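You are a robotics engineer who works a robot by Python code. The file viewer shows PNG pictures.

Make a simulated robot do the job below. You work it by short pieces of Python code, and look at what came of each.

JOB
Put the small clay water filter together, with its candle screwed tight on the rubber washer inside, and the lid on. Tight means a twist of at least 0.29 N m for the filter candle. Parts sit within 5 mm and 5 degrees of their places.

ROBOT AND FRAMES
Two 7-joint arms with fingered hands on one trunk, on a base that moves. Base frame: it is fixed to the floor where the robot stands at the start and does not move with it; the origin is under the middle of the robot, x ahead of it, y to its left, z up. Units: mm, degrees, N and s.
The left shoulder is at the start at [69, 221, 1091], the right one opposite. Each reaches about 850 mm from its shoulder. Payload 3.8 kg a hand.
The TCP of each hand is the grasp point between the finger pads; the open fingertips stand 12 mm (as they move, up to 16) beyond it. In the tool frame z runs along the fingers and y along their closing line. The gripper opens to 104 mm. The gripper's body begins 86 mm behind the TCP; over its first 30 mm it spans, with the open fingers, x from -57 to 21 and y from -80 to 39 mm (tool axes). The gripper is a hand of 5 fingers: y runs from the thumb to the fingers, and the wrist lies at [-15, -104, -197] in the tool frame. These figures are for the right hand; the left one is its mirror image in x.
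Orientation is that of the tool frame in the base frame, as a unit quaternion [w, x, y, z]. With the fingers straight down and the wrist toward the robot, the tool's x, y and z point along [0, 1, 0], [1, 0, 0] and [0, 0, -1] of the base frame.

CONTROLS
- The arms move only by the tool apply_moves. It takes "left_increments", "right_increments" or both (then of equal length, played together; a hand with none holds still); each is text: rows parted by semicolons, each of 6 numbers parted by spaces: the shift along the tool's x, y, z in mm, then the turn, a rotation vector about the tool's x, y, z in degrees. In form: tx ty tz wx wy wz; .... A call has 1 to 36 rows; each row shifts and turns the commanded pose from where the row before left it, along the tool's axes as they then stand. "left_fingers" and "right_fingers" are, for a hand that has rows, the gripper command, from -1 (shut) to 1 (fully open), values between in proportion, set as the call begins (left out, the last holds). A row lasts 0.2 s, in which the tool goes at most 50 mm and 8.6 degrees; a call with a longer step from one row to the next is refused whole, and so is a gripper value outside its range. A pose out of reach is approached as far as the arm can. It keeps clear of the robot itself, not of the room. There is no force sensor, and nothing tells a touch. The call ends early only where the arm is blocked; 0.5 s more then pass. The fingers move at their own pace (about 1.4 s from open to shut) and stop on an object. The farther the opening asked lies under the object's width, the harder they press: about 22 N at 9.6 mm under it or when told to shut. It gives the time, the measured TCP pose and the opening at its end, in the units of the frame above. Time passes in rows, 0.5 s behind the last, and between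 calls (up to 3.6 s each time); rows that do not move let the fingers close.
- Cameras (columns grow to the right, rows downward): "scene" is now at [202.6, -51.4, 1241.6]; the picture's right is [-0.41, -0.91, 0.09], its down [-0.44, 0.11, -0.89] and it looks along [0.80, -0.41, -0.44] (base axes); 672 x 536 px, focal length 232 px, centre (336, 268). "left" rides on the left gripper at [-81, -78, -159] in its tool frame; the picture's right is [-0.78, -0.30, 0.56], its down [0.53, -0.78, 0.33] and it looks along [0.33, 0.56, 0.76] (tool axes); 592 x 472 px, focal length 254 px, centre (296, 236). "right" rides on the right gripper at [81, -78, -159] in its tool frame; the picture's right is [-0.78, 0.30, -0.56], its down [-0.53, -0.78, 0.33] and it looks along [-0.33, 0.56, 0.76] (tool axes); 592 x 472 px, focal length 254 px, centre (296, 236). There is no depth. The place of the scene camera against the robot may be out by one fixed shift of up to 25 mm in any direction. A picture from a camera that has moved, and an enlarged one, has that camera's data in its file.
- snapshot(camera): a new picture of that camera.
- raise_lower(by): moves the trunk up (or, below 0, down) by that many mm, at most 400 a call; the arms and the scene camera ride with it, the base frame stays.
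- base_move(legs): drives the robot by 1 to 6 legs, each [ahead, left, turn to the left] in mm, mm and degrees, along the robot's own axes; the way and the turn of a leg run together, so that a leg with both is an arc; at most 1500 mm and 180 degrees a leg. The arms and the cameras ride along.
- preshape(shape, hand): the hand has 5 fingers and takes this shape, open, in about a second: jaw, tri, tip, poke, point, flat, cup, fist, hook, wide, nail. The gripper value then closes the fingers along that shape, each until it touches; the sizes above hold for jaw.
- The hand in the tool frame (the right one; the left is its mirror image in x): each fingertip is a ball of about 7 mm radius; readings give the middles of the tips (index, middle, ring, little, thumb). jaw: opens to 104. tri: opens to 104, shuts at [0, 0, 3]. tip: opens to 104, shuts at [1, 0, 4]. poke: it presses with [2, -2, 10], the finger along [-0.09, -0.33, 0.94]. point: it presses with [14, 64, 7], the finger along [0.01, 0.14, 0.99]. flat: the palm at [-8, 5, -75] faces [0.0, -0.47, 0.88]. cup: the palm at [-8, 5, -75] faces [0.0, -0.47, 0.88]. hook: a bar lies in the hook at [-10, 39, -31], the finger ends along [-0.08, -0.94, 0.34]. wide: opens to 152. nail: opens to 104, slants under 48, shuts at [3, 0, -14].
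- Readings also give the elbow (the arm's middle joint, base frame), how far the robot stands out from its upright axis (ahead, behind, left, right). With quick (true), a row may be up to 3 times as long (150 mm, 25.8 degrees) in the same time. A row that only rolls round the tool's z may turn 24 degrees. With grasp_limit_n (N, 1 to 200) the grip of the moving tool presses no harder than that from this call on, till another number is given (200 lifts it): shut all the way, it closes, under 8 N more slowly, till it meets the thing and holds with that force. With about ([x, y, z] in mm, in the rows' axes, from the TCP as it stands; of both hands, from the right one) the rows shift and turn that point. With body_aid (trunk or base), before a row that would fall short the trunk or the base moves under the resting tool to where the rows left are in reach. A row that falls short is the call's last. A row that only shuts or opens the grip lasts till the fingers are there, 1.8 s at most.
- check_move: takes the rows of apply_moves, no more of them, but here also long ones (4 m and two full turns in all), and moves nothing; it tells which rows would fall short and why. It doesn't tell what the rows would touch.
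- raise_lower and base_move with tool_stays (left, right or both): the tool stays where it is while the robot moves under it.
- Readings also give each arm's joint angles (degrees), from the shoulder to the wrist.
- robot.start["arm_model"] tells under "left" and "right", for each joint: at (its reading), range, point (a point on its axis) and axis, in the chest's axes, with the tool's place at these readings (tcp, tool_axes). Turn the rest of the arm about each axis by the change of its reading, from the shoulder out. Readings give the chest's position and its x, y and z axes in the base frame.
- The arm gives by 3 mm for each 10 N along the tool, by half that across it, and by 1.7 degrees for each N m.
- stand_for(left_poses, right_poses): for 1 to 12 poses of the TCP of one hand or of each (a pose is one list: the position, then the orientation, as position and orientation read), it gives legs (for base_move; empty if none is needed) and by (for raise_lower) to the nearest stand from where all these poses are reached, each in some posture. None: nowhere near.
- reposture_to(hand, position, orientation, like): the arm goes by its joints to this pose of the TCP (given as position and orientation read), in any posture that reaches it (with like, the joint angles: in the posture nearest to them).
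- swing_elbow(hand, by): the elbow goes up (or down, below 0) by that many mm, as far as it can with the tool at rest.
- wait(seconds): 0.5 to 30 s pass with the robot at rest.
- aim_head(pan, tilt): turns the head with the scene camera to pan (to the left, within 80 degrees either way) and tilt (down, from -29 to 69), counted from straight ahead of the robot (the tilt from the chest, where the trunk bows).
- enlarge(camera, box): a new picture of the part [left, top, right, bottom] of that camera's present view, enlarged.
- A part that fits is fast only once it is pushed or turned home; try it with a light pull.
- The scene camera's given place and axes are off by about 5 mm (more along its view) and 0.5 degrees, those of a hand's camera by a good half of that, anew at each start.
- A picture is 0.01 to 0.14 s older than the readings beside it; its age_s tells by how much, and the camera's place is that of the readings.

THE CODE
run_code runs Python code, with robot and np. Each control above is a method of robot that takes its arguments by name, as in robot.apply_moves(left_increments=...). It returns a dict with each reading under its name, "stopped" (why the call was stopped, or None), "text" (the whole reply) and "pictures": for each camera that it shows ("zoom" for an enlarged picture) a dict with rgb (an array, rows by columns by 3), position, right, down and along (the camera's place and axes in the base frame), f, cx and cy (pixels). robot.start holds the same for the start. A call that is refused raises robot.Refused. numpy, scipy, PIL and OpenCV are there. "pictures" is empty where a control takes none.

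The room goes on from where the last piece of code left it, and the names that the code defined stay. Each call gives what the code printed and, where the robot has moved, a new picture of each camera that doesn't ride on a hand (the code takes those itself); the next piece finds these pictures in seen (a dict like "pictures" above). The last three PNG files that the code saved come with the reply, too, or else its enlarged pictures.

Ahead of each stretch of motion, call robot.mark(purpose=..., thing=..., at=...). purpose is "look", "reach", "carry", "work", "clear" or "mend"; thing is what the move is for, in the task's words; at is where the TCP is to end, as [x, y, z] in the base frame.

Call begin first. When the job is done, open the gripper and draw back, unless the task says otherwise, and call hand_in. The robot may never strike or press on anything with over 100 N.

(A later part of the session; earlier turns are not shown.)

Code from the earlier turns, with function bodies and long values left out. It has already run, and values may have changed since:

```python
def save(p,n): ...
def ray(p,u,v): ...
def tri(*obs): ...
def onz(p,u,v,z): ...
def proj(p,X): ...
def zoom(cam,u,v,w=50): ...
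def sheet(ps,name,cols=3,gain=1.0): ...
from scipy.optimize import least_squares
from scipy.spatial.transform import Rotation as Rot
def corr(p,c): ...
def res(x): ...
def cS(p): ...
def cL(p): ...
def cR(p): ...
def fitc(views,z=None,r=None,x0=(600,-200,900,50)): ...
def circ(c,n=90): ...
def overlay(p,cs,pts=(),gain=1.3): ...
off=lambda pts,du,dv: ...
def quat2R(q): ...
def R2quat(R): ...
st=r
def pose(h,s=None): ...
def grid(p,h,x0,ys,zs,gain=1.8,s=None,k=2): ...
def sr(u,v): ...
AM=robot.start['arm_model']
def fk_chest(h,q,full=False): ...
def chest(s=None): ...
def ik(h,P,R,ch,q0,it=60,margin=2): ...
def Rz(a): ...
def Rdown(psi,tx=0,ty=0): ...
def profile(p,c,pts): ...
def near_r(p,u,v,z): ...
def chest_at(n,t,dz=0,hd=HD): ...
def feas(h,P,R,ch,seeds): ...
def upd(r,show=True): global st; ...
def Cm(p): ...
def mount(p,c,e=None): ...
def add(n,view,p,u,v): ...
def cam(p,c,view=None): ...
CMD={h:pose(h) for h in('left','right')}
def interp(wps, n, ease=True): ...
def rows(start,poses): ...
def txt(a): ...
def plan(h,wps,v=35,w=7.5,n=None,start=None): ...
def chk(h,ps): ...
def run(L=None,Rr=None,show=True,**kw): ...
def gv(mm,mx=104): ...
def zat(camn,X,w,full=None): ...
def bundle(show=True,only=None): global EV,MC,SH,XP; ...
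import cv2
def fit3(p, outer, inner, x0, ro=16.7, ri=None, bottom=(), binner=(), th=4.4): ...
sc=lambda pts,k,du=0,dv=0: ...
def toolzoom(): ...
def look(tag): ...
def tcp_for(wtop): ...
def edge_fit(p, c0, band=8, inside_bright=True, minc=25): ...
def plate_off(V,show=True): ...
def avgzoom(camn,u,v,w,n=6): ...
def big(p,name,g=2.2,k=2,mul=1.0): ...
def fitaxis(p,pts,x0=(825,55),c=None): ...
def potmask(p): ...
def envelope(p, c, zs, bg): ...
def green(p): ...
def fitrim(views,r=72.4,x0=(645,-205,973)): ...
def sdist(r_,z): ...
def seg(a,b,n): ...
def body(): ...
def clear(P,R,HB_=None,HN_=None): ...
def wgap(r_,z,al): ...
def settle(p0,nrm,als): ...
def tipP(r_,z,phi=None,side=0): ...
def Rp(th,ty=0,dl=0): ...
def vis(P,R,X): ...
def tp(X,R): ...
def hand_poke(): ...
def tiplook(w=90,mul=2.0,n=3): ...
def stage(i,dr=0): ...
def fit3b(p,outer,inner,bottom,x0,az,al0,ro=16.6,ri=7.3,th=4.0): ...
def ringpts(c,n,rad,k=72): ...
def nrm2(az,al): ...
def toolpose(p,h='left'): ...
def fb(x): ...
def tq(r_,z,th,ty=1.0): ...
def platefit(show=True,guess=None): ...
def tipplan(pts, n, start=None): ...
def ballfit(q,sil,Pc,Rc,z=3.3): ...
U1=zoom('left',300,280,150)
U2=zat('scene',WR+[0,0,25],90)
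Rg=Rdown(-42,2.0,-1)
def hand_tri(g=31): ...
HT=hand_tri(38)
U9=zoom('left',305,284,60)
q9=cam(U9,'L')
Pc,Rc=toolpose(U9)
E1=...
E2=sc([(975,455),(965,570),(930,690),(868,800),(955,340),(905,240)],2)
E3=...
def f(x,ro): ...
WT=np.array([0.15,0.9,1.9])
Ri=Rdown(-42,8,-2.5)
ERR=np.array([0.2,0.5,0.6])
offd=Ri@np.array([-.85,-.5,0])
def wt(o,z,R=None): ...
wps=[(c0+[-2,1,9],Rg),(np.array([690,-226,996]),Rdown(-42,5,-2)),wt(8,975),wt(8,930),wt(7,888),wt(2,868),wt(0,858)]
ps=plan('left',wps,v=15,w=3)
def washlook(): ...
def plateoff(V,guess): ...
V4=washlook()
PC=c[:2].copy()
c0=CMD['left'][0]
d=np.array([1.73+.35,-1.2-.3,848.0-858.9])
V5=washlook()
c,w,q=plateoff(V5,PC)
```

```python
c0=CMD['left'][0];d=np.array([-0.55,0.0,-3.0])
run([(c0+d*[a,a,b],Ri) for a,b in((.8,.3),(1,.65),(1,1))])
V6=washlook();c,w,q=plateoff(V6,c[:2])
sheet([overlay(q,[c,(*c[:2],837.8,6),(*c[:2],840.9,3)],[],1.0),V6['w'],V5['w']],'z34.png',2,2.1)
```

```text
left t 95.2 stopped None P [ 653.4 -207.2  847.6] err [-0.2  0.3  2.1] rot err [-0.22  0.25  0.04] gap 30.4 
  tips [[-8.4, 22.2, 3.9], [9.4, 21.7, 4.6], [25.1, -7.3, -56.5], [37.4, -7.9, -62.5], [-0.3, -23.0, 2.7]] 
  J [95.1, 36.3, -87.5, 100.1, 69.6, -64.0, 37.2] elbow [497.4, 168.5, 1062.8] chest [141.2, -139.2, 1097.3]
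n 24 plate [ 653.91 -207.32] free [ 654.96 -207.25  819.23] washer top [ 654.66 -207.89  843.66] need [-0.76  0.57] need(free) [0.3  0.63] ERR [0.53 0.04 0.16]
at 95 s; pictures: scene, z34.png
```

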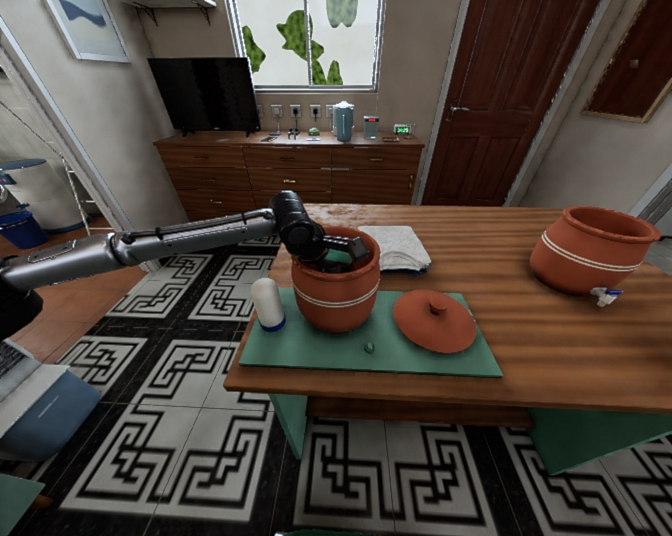

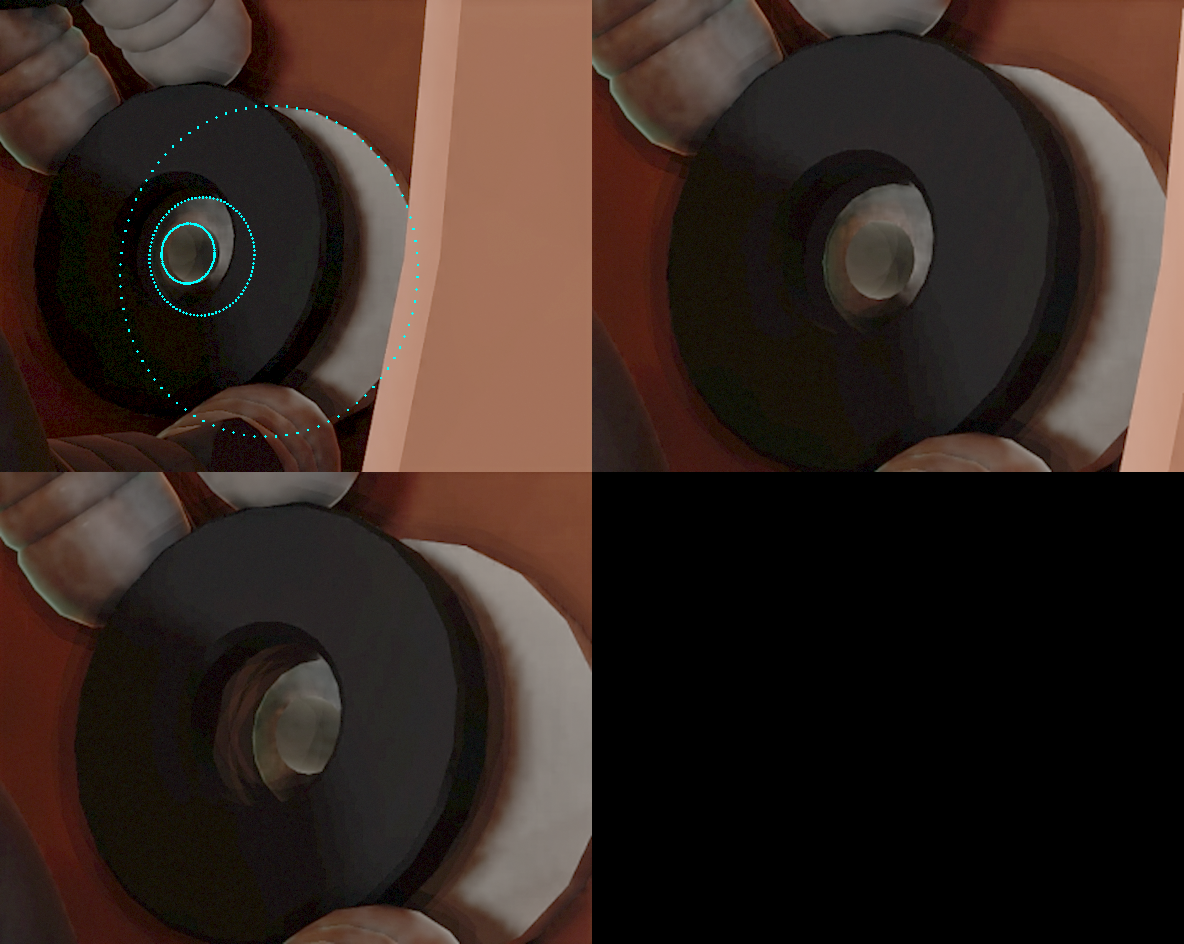

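```python
c0=CMD['left'][0];d=np.array([-0.1,0.25,-2.2])
run([(c0+d*.5,Ri),(c0+d,Ri)])
V7=washlook()
a,b=[cv2.GaussianBlur(v['w']['rgb'][20:200,60:330].astype(np.float32).mean(2),(0,0),2) for v in(V6,V7)]
sh=cv2.phaseCorrelate(np.log(a+3),np.log(b+3));print('washer shift px',sh)
if np.hypot(*sh[0])<6:
    robot.mark(purpose='clear',thing='rubber washer',at=list((c0+d).round(1)))
    run([CMD['left']]*2,left_fingers=gv(38),grasp_limit_n=20)
V8=washlook()
sheet([V7['w'],V8['w'],V8['z']],'z35.png',2,2.1)
```

```text
left t 95.9 stopped None P [ 652.4 -207.9  844.3] err [-1.1 -0.6  1. ] rot err [-0.22  0.25  0.04] gap 30.4 
  tips [[-8.4, 22.2, 3.9], [9.4, 21.7, 4.6], [25.1, -7.3, -56.5], [37.4, -7.9, -62.5], [-0.3, -23.0, 2.7]] 
  J [94.9, 36.3, -87.6, 100.1, 69.3, -63.8, 37.3] elbow [497.8, 167.7, 1060.9] chest [141.3, -139.2, 1097.3]
washer shift px ((-0.18366461683962143, 0.023017238777484295), 0.6790561849492077)
left t 96.7 stopped None P [ 652.4 -207.8  844.3] err [-1.1 -0.5  1. ] rot err [-0.22  0.25  0.04] gap 37.0 
  tips [[-9.1, 25.8, 4.2], [9.7, 26.2, 4.4], [25.1, -7.3, -56.5], [37.4, -7.9, -62.5], [0.2, -26.9, 2.9]] 
  J [94.9, 36.2, -87.6, 100.1, 69.3, -63.8, 37.3] elbow [497.8, 167.7, 1060.9] chest [141.3, -139.2, 1097.3]
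at 97 s; pictures: scene, z35.png
```

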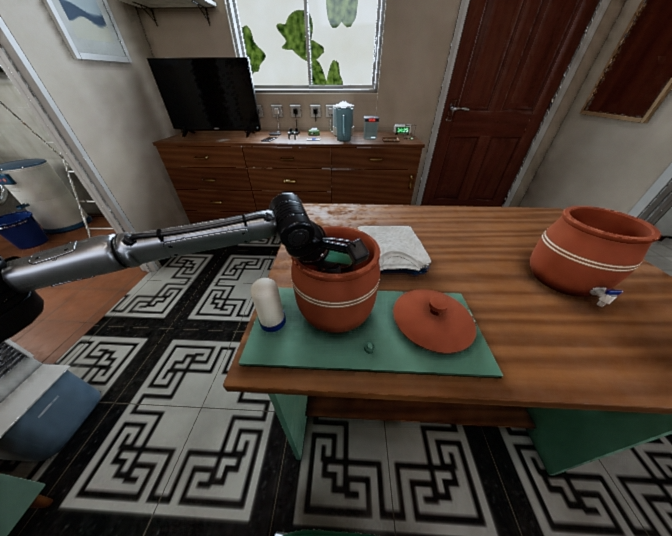

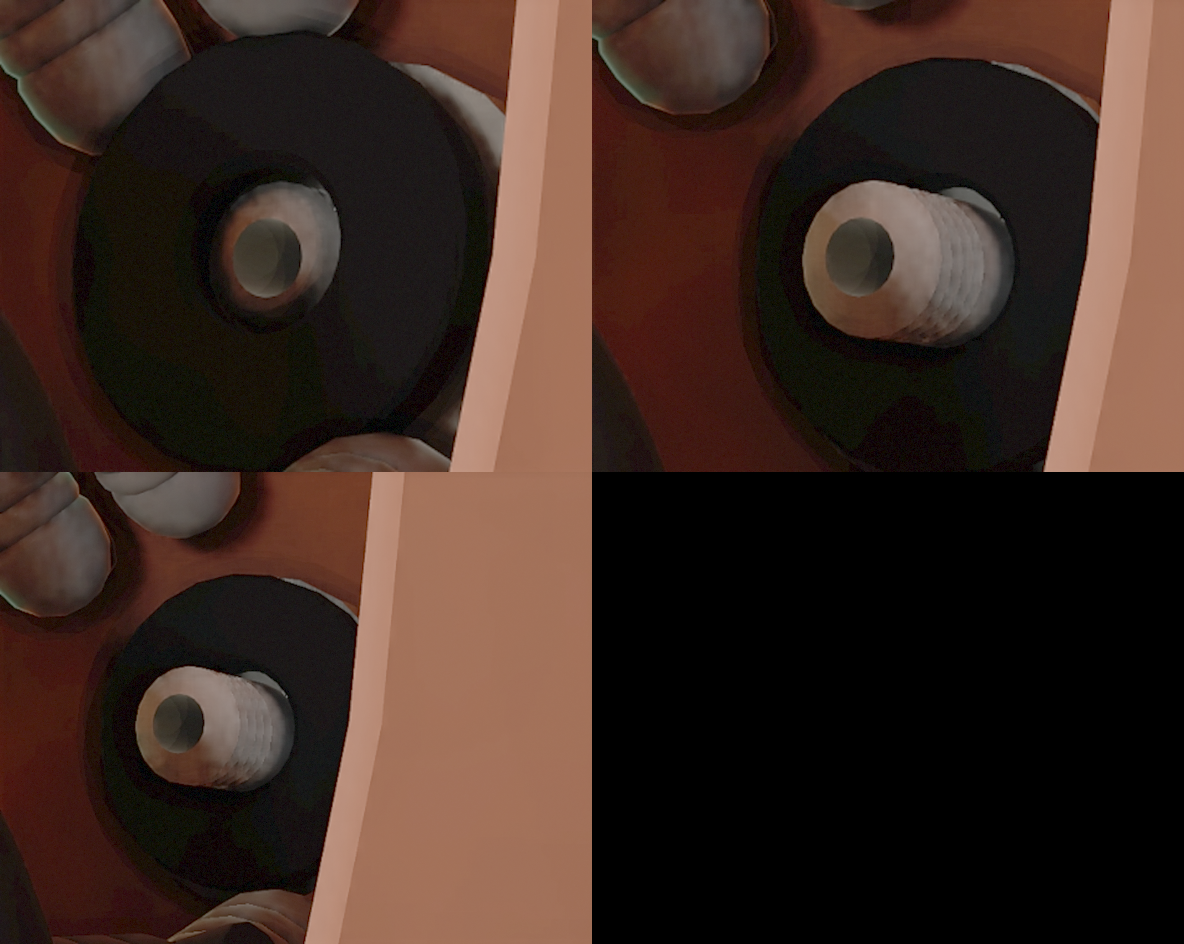

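```python
robot.mark(purpose='clear',thing='rubber washer',at=[648,-190,1000])
wps=[wt(0,858),wt(2,868),wt(7,888),wt(8,930),(np.array([646,-200,975]),Rdown(-36,6,-2)),(np.array([644,-188,1000]),Rdown(-25,4,-1))]
ps=plan('left',wps,v=22,w=6);print(len(ps),[float(clear(p[0]+ERR,p[1],*HT)[0]) for p in ps])
run(ps)
full=robot.snapshot(camera='left')['pictures']['left']
u,v=proj(full,np.r_[PC,828])[0];Y1=avgzoom('left',u,v,44,3)
Y2=zat('left',(628,-70,880),150,full);Y3=zoom('scene',268,305,76)
sheet([full,Y1,Y2,Y3],'z36.png',2,1.7)
Pu,Ru=toolpose(U1);ql=cam(U1,'L');qs=cam(U2,'S','S2')
for k,(a,b) in {'ringDIP':((90,310),(645,110)),'iDIP':((520,110),(905,310)),'thIP':((690,870),(545,425))}.items():
    X,e=tri((ql,a[0]/2,a[1]/2),(qs,b[0]/2,b[1]/2));print(k,e,(Ru.T@(X-Pu)).round(1))
```

```text
11 [4.4, 5.4, 5.9, 11.8, 9.7, 13.7, 25.9, 31.8, 38.8, 42.7, 44.1]
left t 99.2 stopped None P [ 643.6 -188.2 1002. ] err [-0.4 -0.2  2. ] rot err [-0.33 -0.08 -0.28] gap 37.0 
  tips [[-9.1, 25.8, 4.2], [9.7, 26.2, 4.4], [25.1, -7.3, -56.5], [37.4, -7.9, -62.5], [0.2, -26.9, 2.9]] 
  J [109.7, 38.2, -80.4, 106.9, 73.7, -81.9, 55.5] elbow [492.4, 179.6, 1132.4] chest [141.5, -138.9, 1100.5]
ringDIP [0.0, 0.0] [ 26.   28.4 -33. ]
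iDIP [0.2, 0.2] [-12.3  35.1 -11.7]
thIP [1.7, 1.7] [ -4.7 -37.9 -17.2]
at 99 s; pictures: scene, z36.png
```

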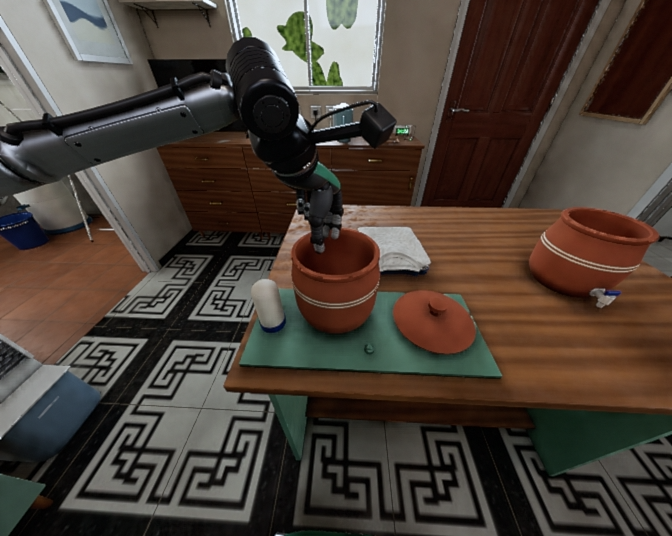

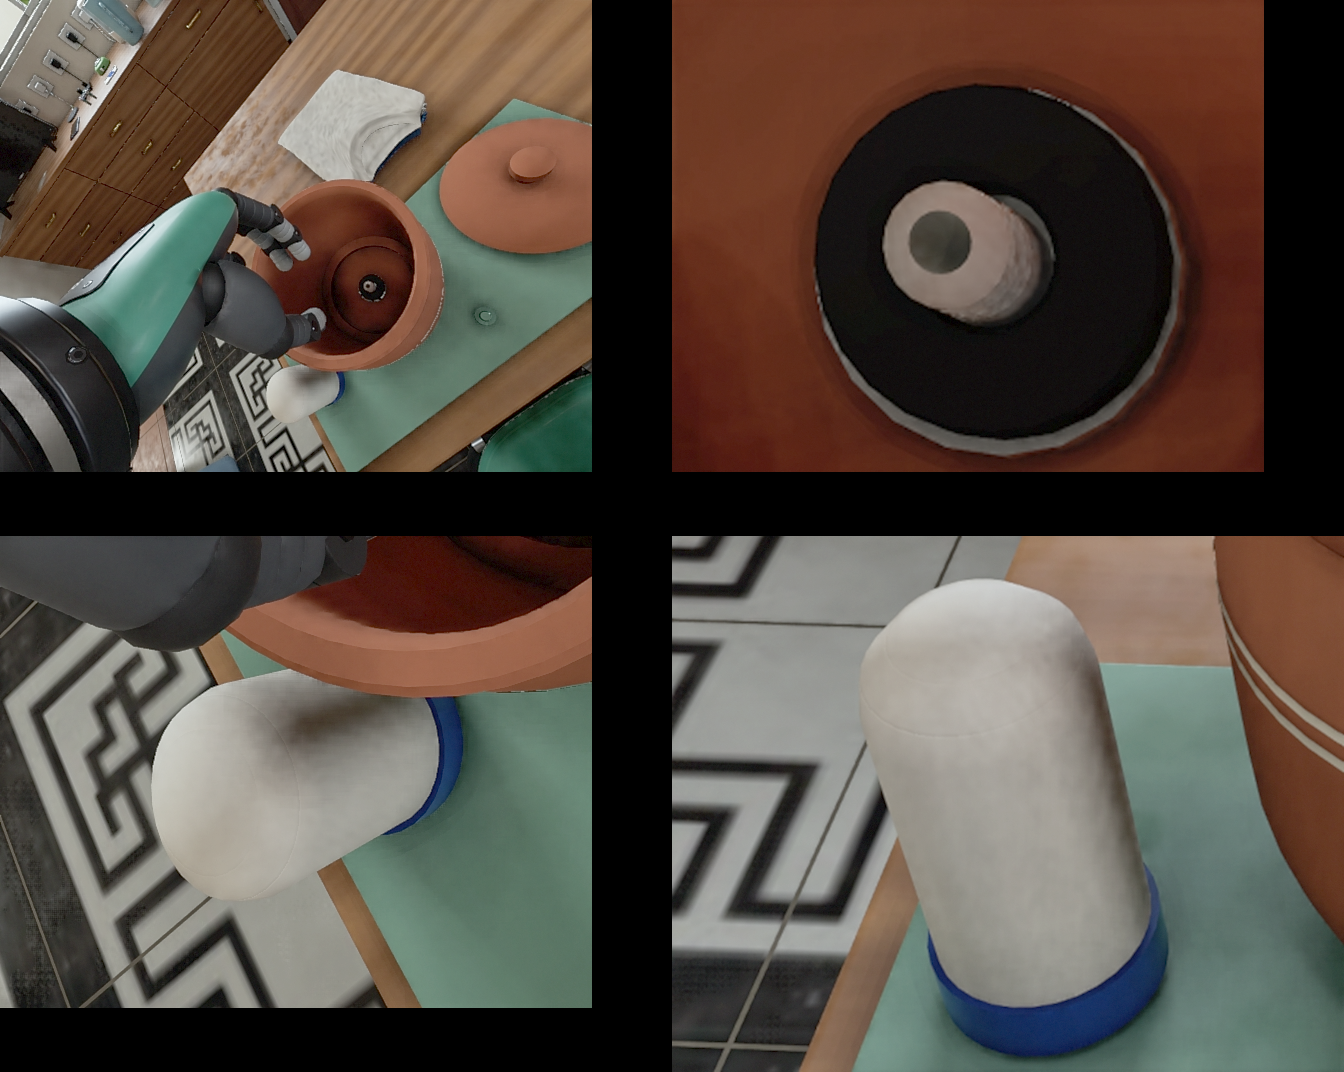

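```python
ql=cam(Y2,'L');qs=cam(Y3,'S','S2')
print('bottom',fitc([(ql,off([(459,705),(463,750),(450,793),(420,822),(388,835)],0,536)),(qs,off([(950,1020),(990,1048),(1040,1056),(1100,1040),(1150,1000),(1168,955)],672,536))],x0=(628,-70,810,27)))
cb=fitc([(ql,off([(429,700),(438,740),(434,785),(415,815)],0,536)),(qs,off([(945,972),(980,1000),(1030,1007),(1085,995),(1130,962),(1150,920)],672,536))],x0=(628,-70,826,25));print('blue top inner',cb)
sh=fitc([(ql,off([(250,700),(285,745),(299,800),(290,850),(265,885)],0,536)),(qs,off([(865,705),(900,730),(950,737),(1010,728),(1060,703)],672,536))],x0=(628,-70,906,25));print('shoulder',sh)
print('stub',onz(cam(Y1,'L'),940-672,242,840.9),'ERR',toolpose(Y1)[0]-CMD['left'][0])
CC_=np.array([(cb[0][0]+sh[0][0])/2,(cb[0][1]+sh[0][1])/2])
# apex height from the scene silhouette
for u,v in[(975,579),(930,590),(1030,587)]:
    o,d=ray(qs,u-672,v-536);c_=np.r_[CC_,906];w=c_-o;print('dome dist',np.linalg.norm(w-(w@d)*d).round(1))
ch=chest()
q0=st['left_joint angles']
for psi in(110,100,90,60,30,0,-60,-120,-160,-180,-200):
    qq,ok=ik('left',np.r_[PC,920],Rdown(psi),ch,q0);print(psi,ok,qq.round())
```

```text
bottom (array([634.2, -69.3, 811.7,  28.5]), np.float64(1.44))
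blue top inner (array([633.9, -69.8, 825.7,  25.4]), np.float64(0.83))
shoulder (array([635. , -69.6, 911.1,  23.5]), np.float64(1.14))
stub [ 654.05975352 -207.67298164  840.9       ] ERR [ 0.14525101 -0.41846314  1.8255865 ]
dome dist 21.2
dome dist 21.6
dome dist 21.9
110 True [ 122.  -11. -129.   46.  126. -112.  164.]
100 True [ 121.   -7. -121.   53.  114. -112.  160.]
90 True [ 120.   -3. -115.   60.  104. -112.  156.]
60 True [ 115.    7. -103.   79.   81. -110.  137.]
30 True [ 106.   18.  -91.   95.   60. -107.  113.]
0 True [106.  29. -90. 106.  57. -89.  88.]
-60 True [ 98.  41. -82. 103.  80. -60.  14.]
-120 True [ 94.  27. -74.  73. 113. -84. -64.]
-160 True [  98.    9.  -76.   46.  114. -110. -105.]
-180 True [ 113.   -3. -118.   32.  145. -112. -134.]
-200 False [ 119.  -12. -145.   32.  162. -113. -159.]
at 99 s; pictures: none, as the robot has not moved
```

```python
PC=np.array([653.9,-207.0]);Rk=Rdown(15)
robot.mark(purpose='reach',thing='filter candle',at=[633,-70,898])
ps=plan('left',[((636,-110,1003),Rdown(2,1)),((633,-72,985),Rdown(13)),((633,-70,955),Rk)],v=28,w=8);print(len(ps))
run(ps,left_fingers=gv(70),grasp_limit_n=200)
full=robot.snapshot(camera='left')['pictures']['left']
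Y4=zat('left',(633,-70,880),150,full);Y5=zoom('scene',262,290,110)
big(Y4,'z37.png',1.3,2);big(Y5,'z38.png',1.4,2)
```

```text
9
left t 101.5 stopped None P [632.3 -68.6 955.3] err [-0.7  1.4  0.3] rot err [-0.16 -0.02 -0.21] gap 70.2 
  tips [[-9.1, 42.1, 3.7], [8.7, 41.8, 4.4], [25.1, -7.3, -56.5], [37.4, -7.9, -62.5], [0.4, -43.4, 3.1]] 
  J [111.1, 51.7, -88.0, 123.7, 62.8, -98.3, 93.9] elbow [461.6, 240.8, 1120.5] chest [143.0, -138.1, 1097.7]
at 101 s; pictures: scene, z37.png, z38.png
```

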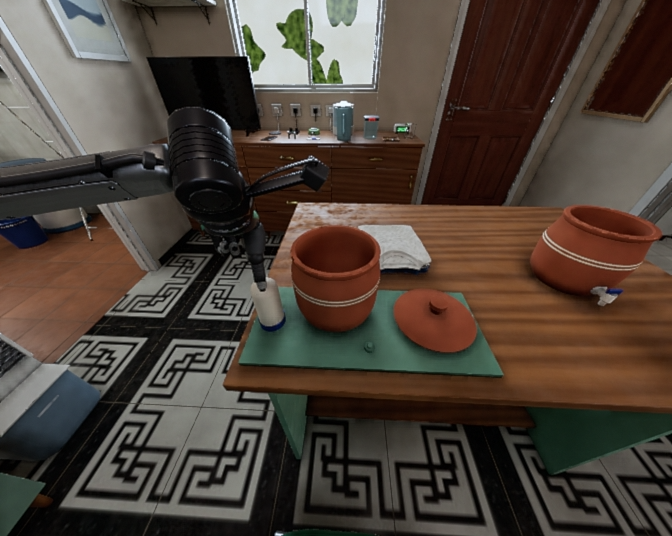

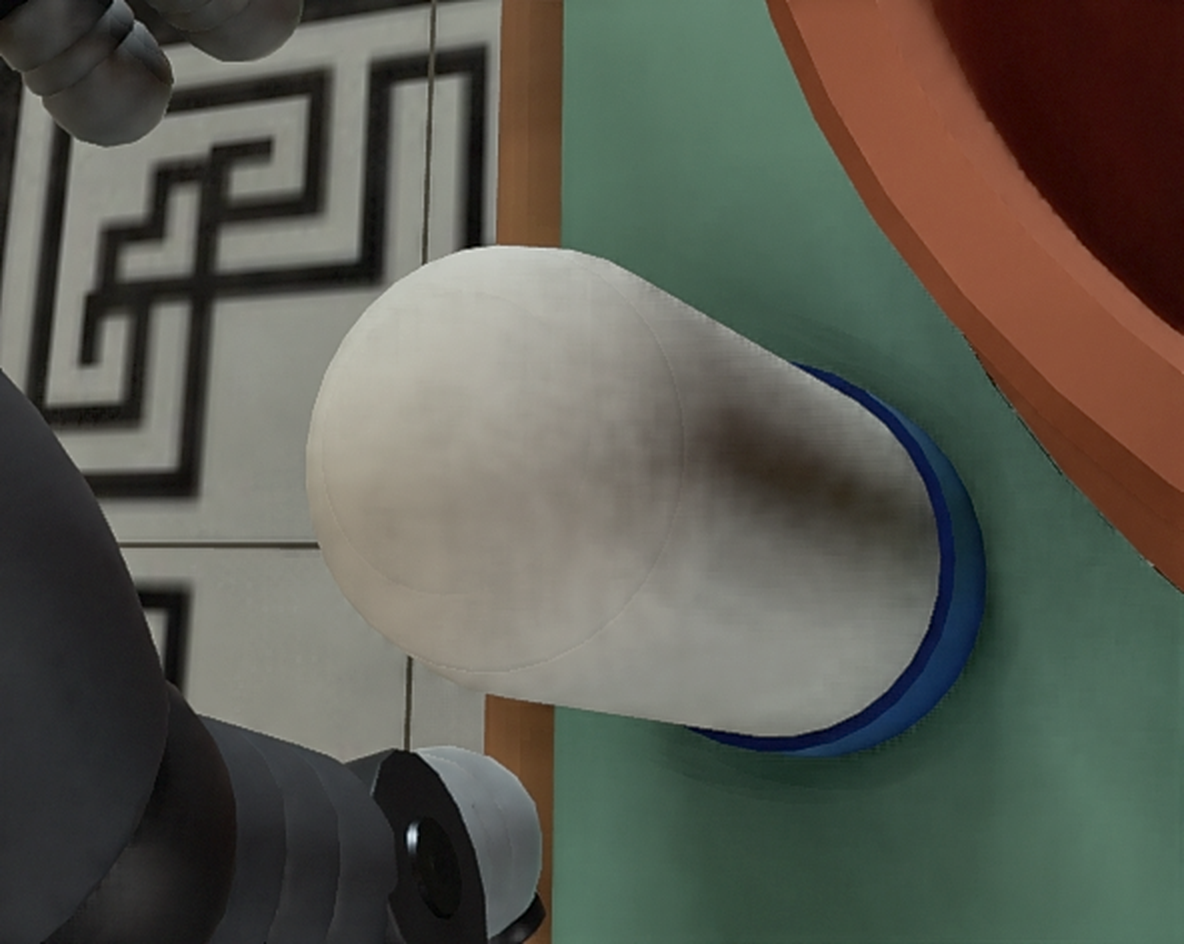

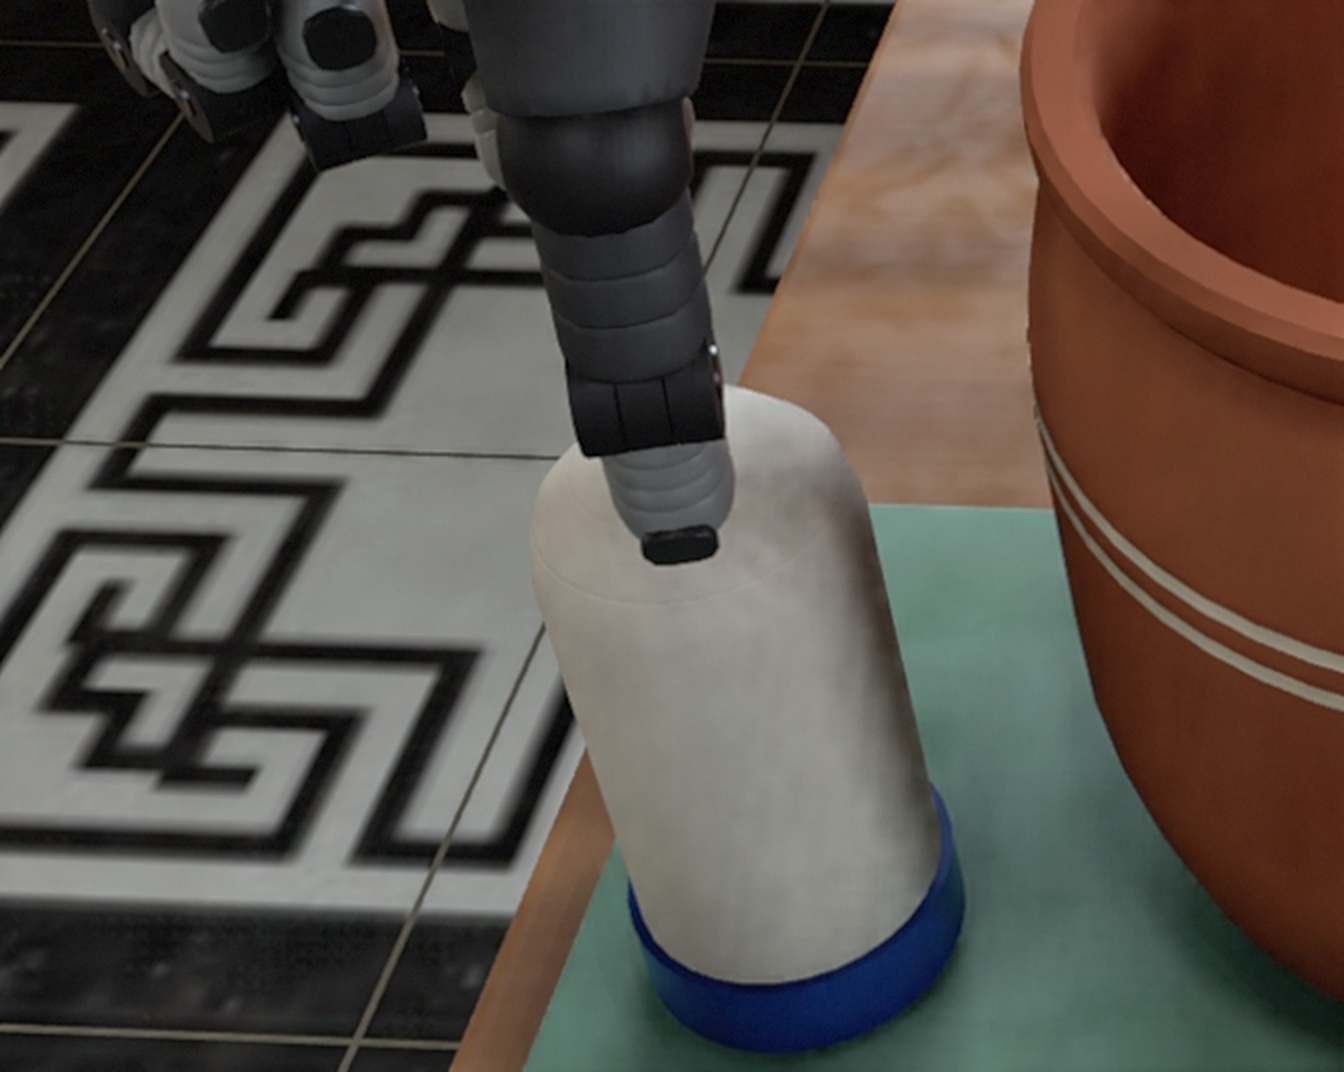

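```python
S=robot.snapshot(camera='scene')['pictures']['scene'];Lf=robot.snapshot(camera='left')['pictures']['left']
big(S,'a1.png',1.3,2);big(Y4,'a2.png',1.5,2);big(Y5,'a3.png',1.5,2)
```

```text
at 101 s; pictures: a1.png, a2.png, a3.png
```

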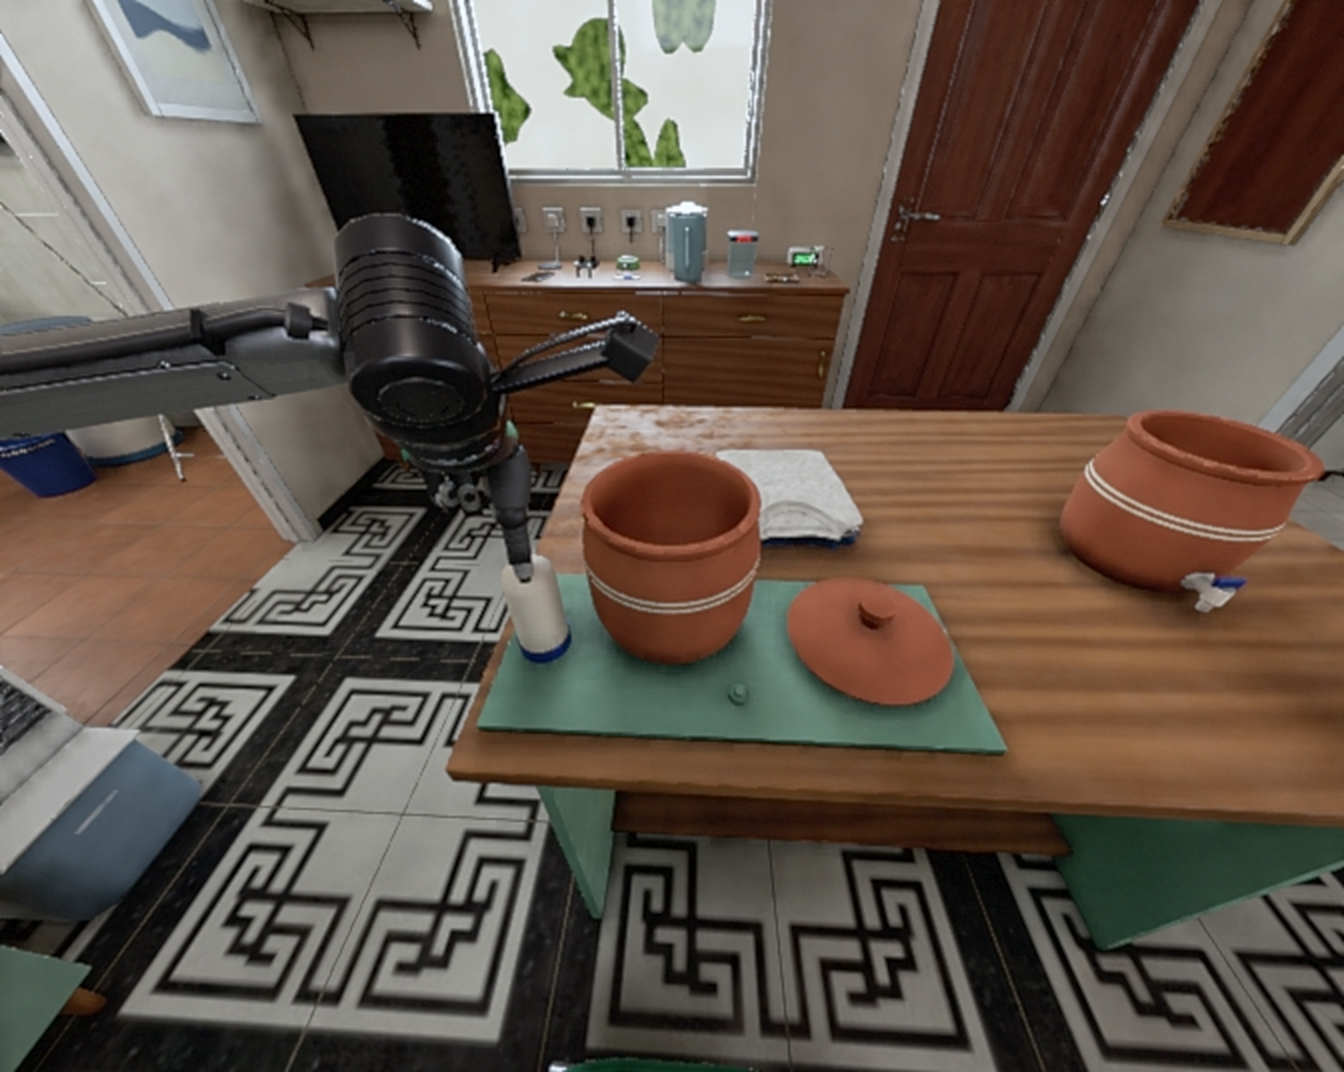

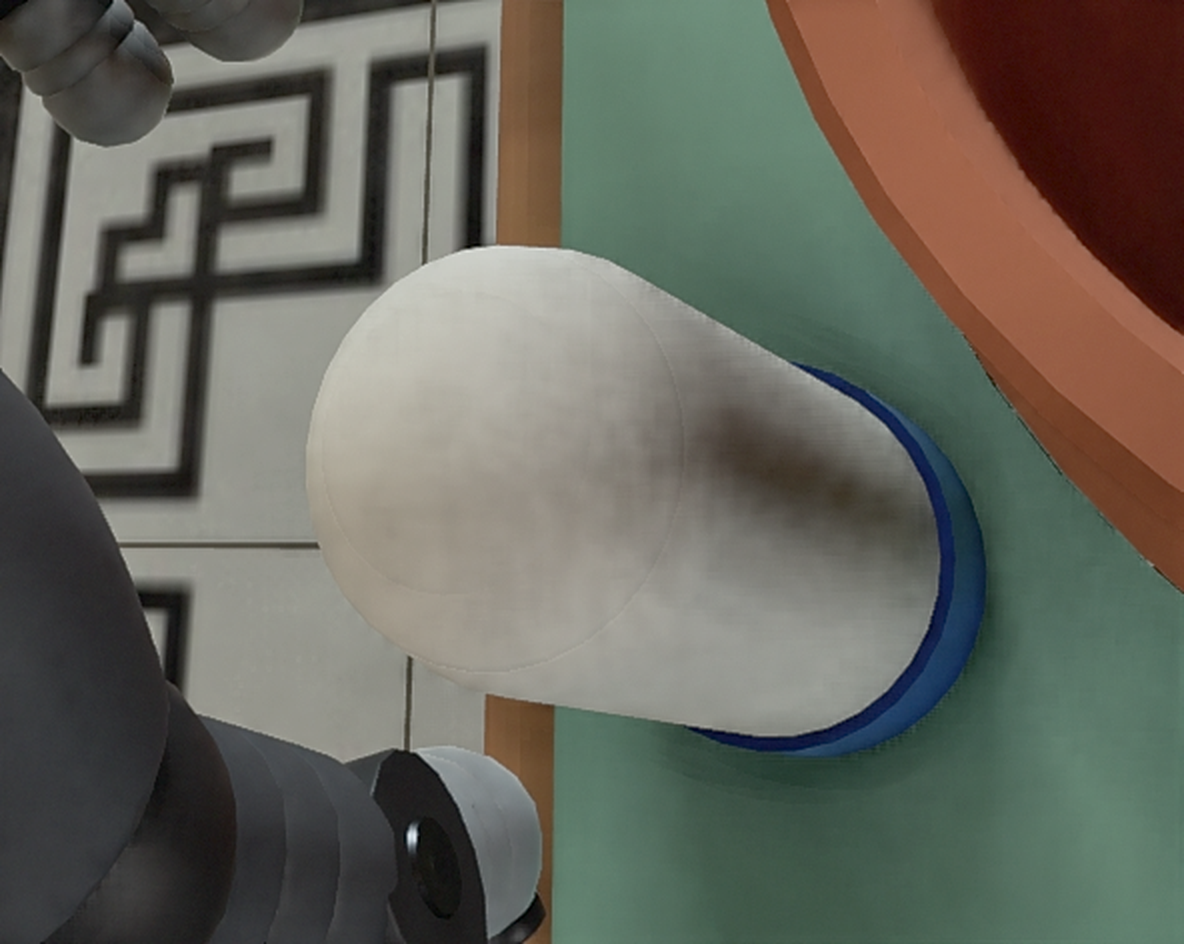

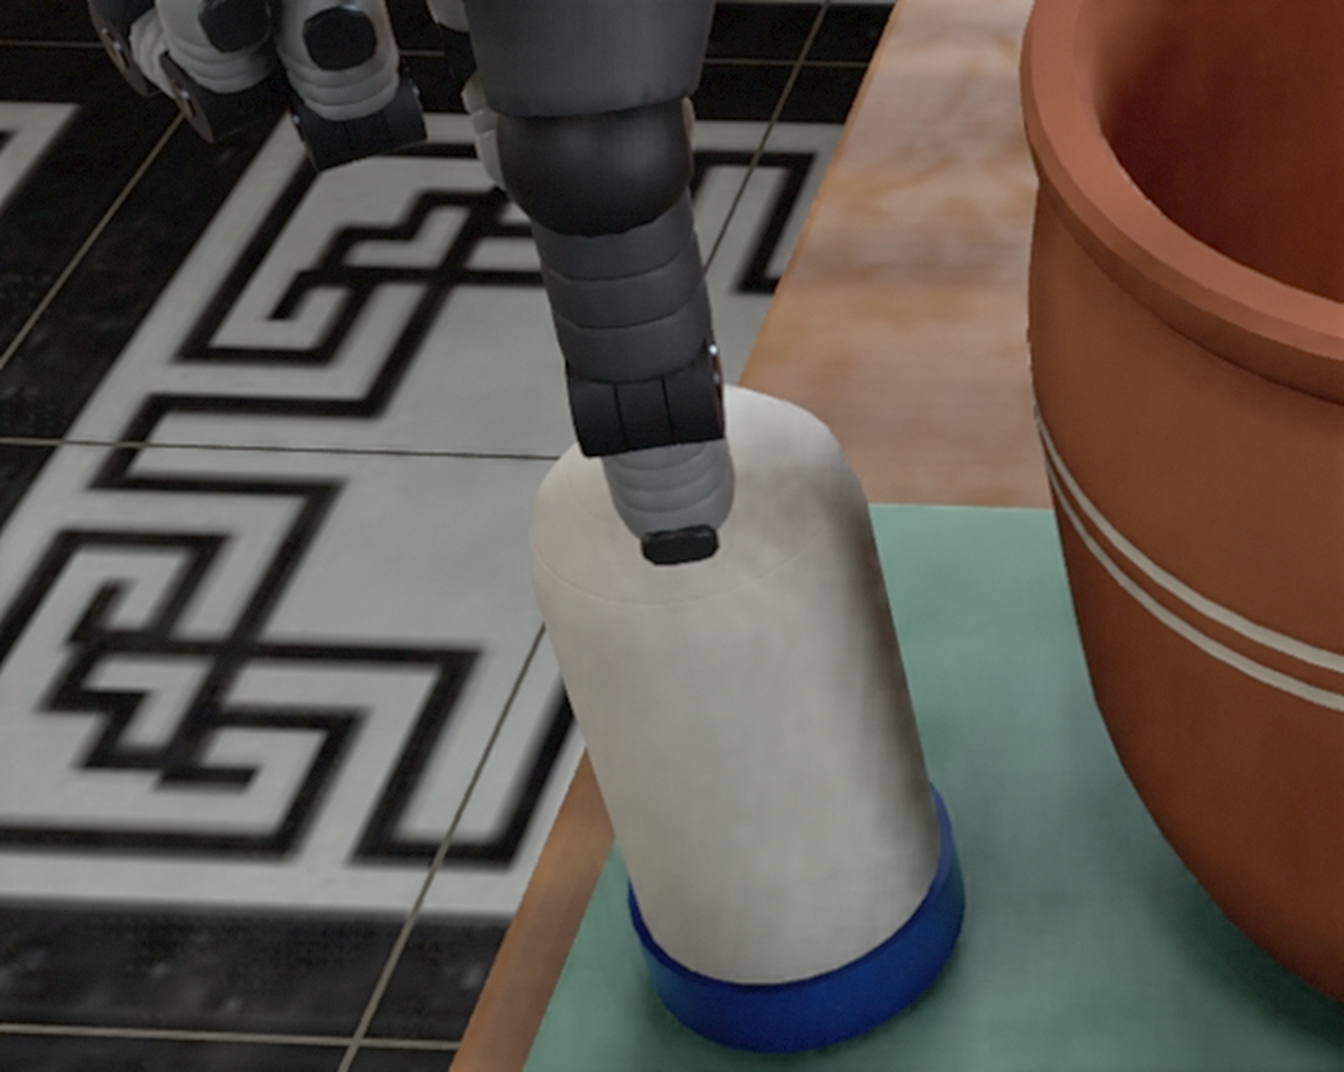

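```python
cL=cam(Y4,'L');cS=cam(Y5,'S','S2')
shL=sc([(595,268),(660,340),(685,450),(660,565),(590,640),(480,672)],2)
shS=sc([(545,562),(600,596),(670,603),(740,585),(820,537)],2)
wbL=sc([(800,368),(870,412),(925,480),(940,560),(925,650),(860,712),(770,737)],2)
wbS=sc([(640,928),(680,968),(760,985),(850,963),(920,905),(942,850)],2)
bbL=sc([(940,450),(980,530),(985,600),(960,680),(900,735),(820,757)],2)
bbS=sc([(660,1000),(700,1035),(780,1052),(860,1030),(930,975),(963,915)],2)
for n,a,b,x0 in(('sh',shL,shS,(633,-70,910,25)),('wb',wbL,wbS,(633,-70,826,25)),('bb',bbL,bbS,(633,-70,810,27))):
    print(n,fitc([(cL,a),(cS,b)],x0=x0),'L only',fitc([(cL,a)],z=x0[2],x0=x0),'S only',fitc([(cS,b)],z=x0[2],x0=x0))
print(toolpose(Y4)[0])
```

```text
sh (array([632.5, -70.7, 914.7,  23.6]), np.float64(0.56)) L only (array([633.3, -69.4, 910. ,  23.5]), np.float64(0.27)) S only (array([637.6, -69. , 910. ,  24. ]), np.float64(0.3))
wb (array([633.1, -69.6, 827.7,  26.2]), np.float64(1.13)) L only (array([633.1, -70.1, 826. ,  25.7]), np.float64(0.73)) S only (array([634.2, -68.8, 826. ,  26. ]), np.float64(0.12))
bb (array([632.7, -69.9, 813.1,  27.8]), np.float64(0.97)) L only (array([632.3, -70.8, 810. ,  26.7]), np.float64(0.23)) S only (array([634.2, -68.8, 810. ,  27.2]), np.float64(0.42))
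[632.22755797 -69.8798395  955.40622837]
at 101 s; pictures: none, as the robot has not moved
```

```python
for zt in (912,915,919,925,930):
    print(zt,[clear(np.r_[PC,zt],Rdown(0),*hand_tri(g)) for g in (49,56,62,68)])
print(clear(np.array([632.7,-70.2,900]),Rdown(15),*hand_tri(70)))
```

```text
912 [(np.float64(8.0), 'middle'), (np.float64(6.7), 'middle'), (np.float64(5.5), 'middle'), (np.float64(4.4), 'middle')]
915 [(np.float64(7.4), 'middle'), (np.float64(6.0), 'middle'), (np.float64(4.8), 'middle'), (np.float64(3.7), 'middle')]
919 [(np.float64(6.8), 'middle'), (np.float64(5.5), 'middle'), (np.float64(4.3), 'middle'), (np.float64(3.1), 'middle')]
925 [(np.float64(7.9), 'middle'), (np.float64(6.6), 'middle'), (np.float64(5.4), 'middle'), (np.float64(4.3), 'middle')]
930 [(np.float64(9.3), 'middle'), (np.float64(7.9), 'middle'), (np.float64(6.8), 'middle'), (np.float64(5.7), 'middle')]
(np.float64(37.7), 'thumb')
at 101 s; pictures: none, as the robot has not moved
```

```python
robot.mark(purpose='reach',thing='filter candle',at=[632.6,-70.5,898])
ps=plan('left',[((632.7,-70.5,897.5),Rdown(15))],v=16)
run(ps)
run([ps[-1]],left_fingers=-1)
G1=zat('left',[632.7,-70.2,880],230);G2=zat('scene',[632.7,-70.2,880],90)
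sheet([G1,G2],'a1.png',2,1.5)
```

```text
left t 103.1 stopped None P [632.9 -69.9 897.6] err [0.2 0.6 0.1] rot err [-0.07 -0.09 -0.21] gap 70.2 
  tips [[-9.1, 42.1, 3.7], [8.7, 41.8, 4.4], [25.1, -7.3, -56.5], [37.4, -7.9, -62.5], [0.4, -43.4, 3.1]] 
  J [104.8, 52.0, -91.8, 124.8, 55.0, -94.4, 97.1] elbow [461.4, 242.3, 1100.1] chest [143.3, -138.2, 1097.6]
left t 105.0 stopped None P [632.7 -70.4 897.5] err [0.  0.1 0. ] rot err [-0.07 -0.09 -0.21] gap 38.8 
  tips [[-9.2, 26.6, 4.4], [8.0, 27.2, 4.3], [25.8, -6.7, -60.7], [35.5, -6.9, -66.4], [0.0, -30.8, 3.0]] 
  J [104.8, 51.9, -91.8, 124.8, 55.0, -94.5, 97.3] elbow [461.4, 242.3, 1100.1] chest [143.4, -138.2, 1097.6]
at 105 s; pictures: scene, a1.png
```

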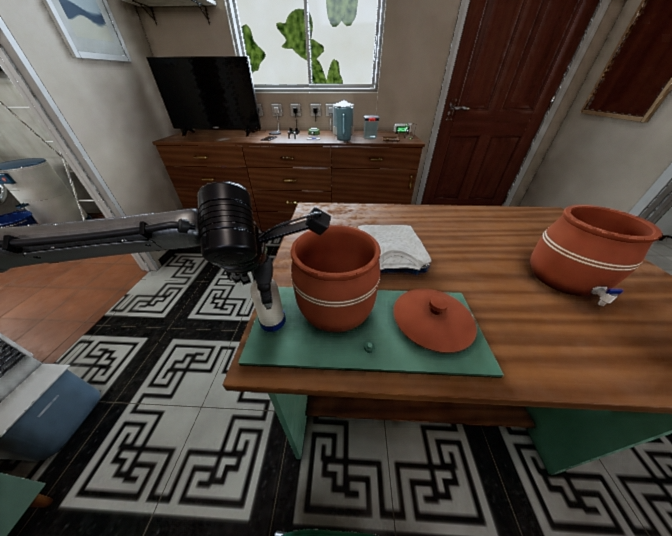

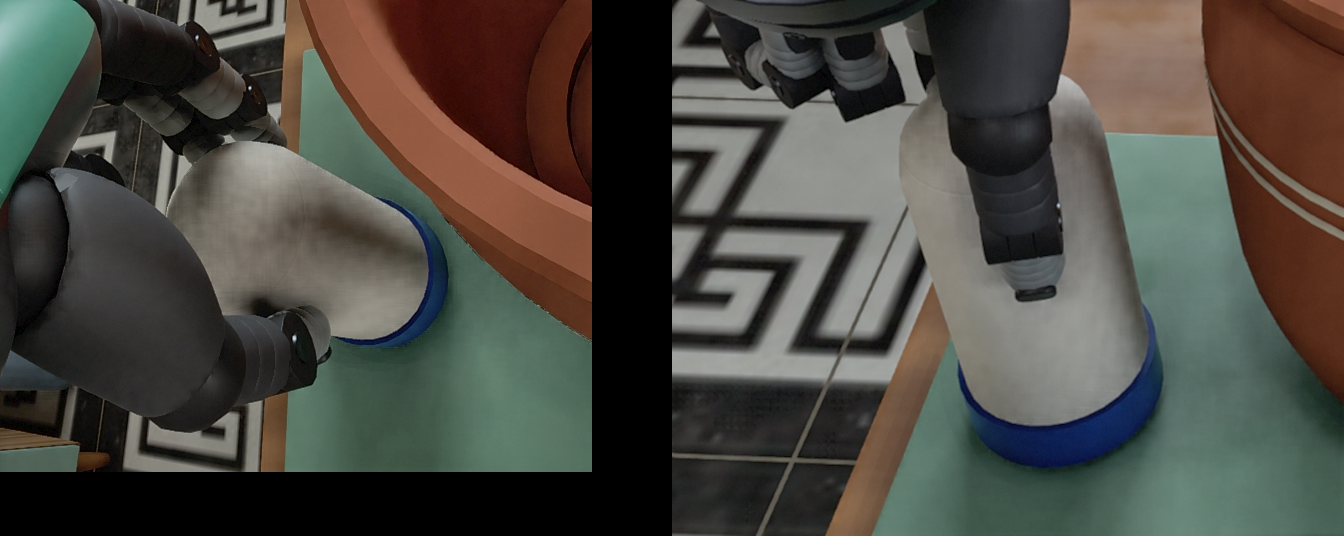

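```python
q=np.array(st['left_joint angles']);print(AM['left']['range'])
for psi in (15,40,60,80,100):
    q,ok=ik('left',np.r_[PC,925],Rdown(psi),chest(),q);print(psi,ok,q.round(0))
for psi in range(80,-200,-20):
    q,ok=ik('left',np.r_[PC,925],Rdown(psi),chest(),q);print(psi,ok,q.round(0))
def holdpose(az,dz=0,r=76.0,tilt=-50):
    R=Rdown(az+180,tilt);tip=np.r_[PC+r*np.array([np.cos(np.radians(az)),np.sin(np.radians(az))]),974+7.2+dz]
    return tip-R@np.array([-2.35,58.2,3.65]),R
print(AM['right']['range'])
for az in(-100,-115,-130,-145):
    P,R=holdpose(az);q,ok=ik('right',P,R,chest(),st['right_joint angles']);print(az,P.round(0),R[:,2].round(2),R[:,1].round(2),ok,q.round(0))
```

```text
[[-66.0, 170.0], [-23.0, 147.0], [-147.0, 147.0], [2.0, 144.0], [-164.0, 164.0], [-115.0, 115.0], [-172.0, 172.0]]
15 True [107.  24. -90. 102.  58. -99. 100.]
40 True [ 109.   15.  -93.   91.   66. -110.  121.]
60 True [ 116.    8. -102.   80.   81. -111.  137.]
80 True [ 120.    0. -111.   67.   97. -112.  150.]
100 True [ 123.   -7. -123.   54.  116. -112.  160.]
80 True [ 128.   -3. -122.   67.  109. -105.  148.]
60 True [ 132.    1. -122.   79.  101.  -96.  137.]
40 True [ 135.    7. -122.   91.   93.  -87.  125.]
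20 True [ 137.   14. -122.  100.   85.  -77.  113.]
0 True [ 137.   21. -122.  106.   79.  -66.   97.]
-20 True [ 137.   28. -122.  109.   77.  -54.   78.]
-40 True [ 135.   34. -121.  108.   84.  -44.   51.]
-60 True [ 129.   37. -117.  103.  100.  -40.   14.]
-80 True [ 120.   38. -108.   95.  116.  -47.  -20.]
-100 True [ 113.   35. -100.   85.  126.  -60.  -48.]
-120 True [110.  28. -96.  73. 131. -74. -69.]
-140 True [108.  19. -95.  60. 133. -90. -89.]
-160 True [ 107.   10.  -95.   46.  131. -104. -108.]
-180 True [ 116.   -4. -125.   33.  153. -111. -136.]
[[-66.0, 170.0], [-23.0, 147.0], [-147.0, 147.0], [2.0, 144.0], [-164.0, 164.0], [-115.0, 115.0], [-172.0, 172.0]]
-100 [ 631. -321.  939.] [ 0.13  0.75 -0.64] [0.11 0.63 0.77] True [ 48.  26. -15.  81. 116. -83. -69.]
-115 [ 603. -311.  939.] [ 0.32  0.69 -0.64] [0.27 0.58 0.77] True [ 30.  26.  -5. 105. 104. -69. -57.]
-130 [ 577. -295.  939.] [ 0.49  0.59 -0.64] [0.41 0.49 0.77] True [ 15.  25.  -1. 124.  87. -54. -44.]
-145 [ 557. -272.  939.] [ 0.63  0.44 -0.64] [0.53 0.37 0.77] True [  6.  34.  -9. 140.  55. -34. -15.]
at 105 s; pictures: none, as the robot has not moved
```

```python
robot.mark(purpose='carry',thing='filter candle',at=[PC[0],PC[1],1078])
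ps=plan('left',[((632.7,-70.5,930),Rdown(15)),((632.7,-70.5,1030),Rdown(25)),((636,-92,1078),Rdown(35)),((PC[0],PC[1],1078),Rdown(60))],v=24)
print(len(ps));chk('left',ps)
for P,R in ps:
    if P[2]-88<982: assert np.linalg.norm(P[:2]-PC)>120,(P)
run(ps)
H1=zat('left',[*PC,1030],240);H2=zat('scene',[*PC,1020],130);H3=zat('right',[*PC,1020],100)
sheet([H1,H2,H3],'a1.png',2,1.5)
```

```text
18
every row is in reach
left fingertips at the last pose, as now bent (base frame): [[675.0, -188.0, 1075.0], [661.0, -179.0, 1075.0], [629.0, -200.0, 1140.0], [619.0, -195.0, 1145.0], [638.0, -234.0, 1076.0]]
left t 109.0 stopped None P [ 653.4 -207.  1078.5] err [-0.5  0.   0.5] rot err [-0.25 -0.05 -0.02] gap 38.2 
  tips [[-9.2, 26.6, 4.4], [9.2, 27.0, 4.2], [25.2, -5.6, -65.2], [36.3, -5.6, -71.2], [0.6, -29.9, 2.2]] 
  J [140.3, 2.0, -112.0, 68.5, 102.8, -110.8, 123.9] elbow [449.7, 9.7, 1263.3] chest [141.7, -137.6, 1100.2]
at 109 s; pictures: scene, a1.png
```

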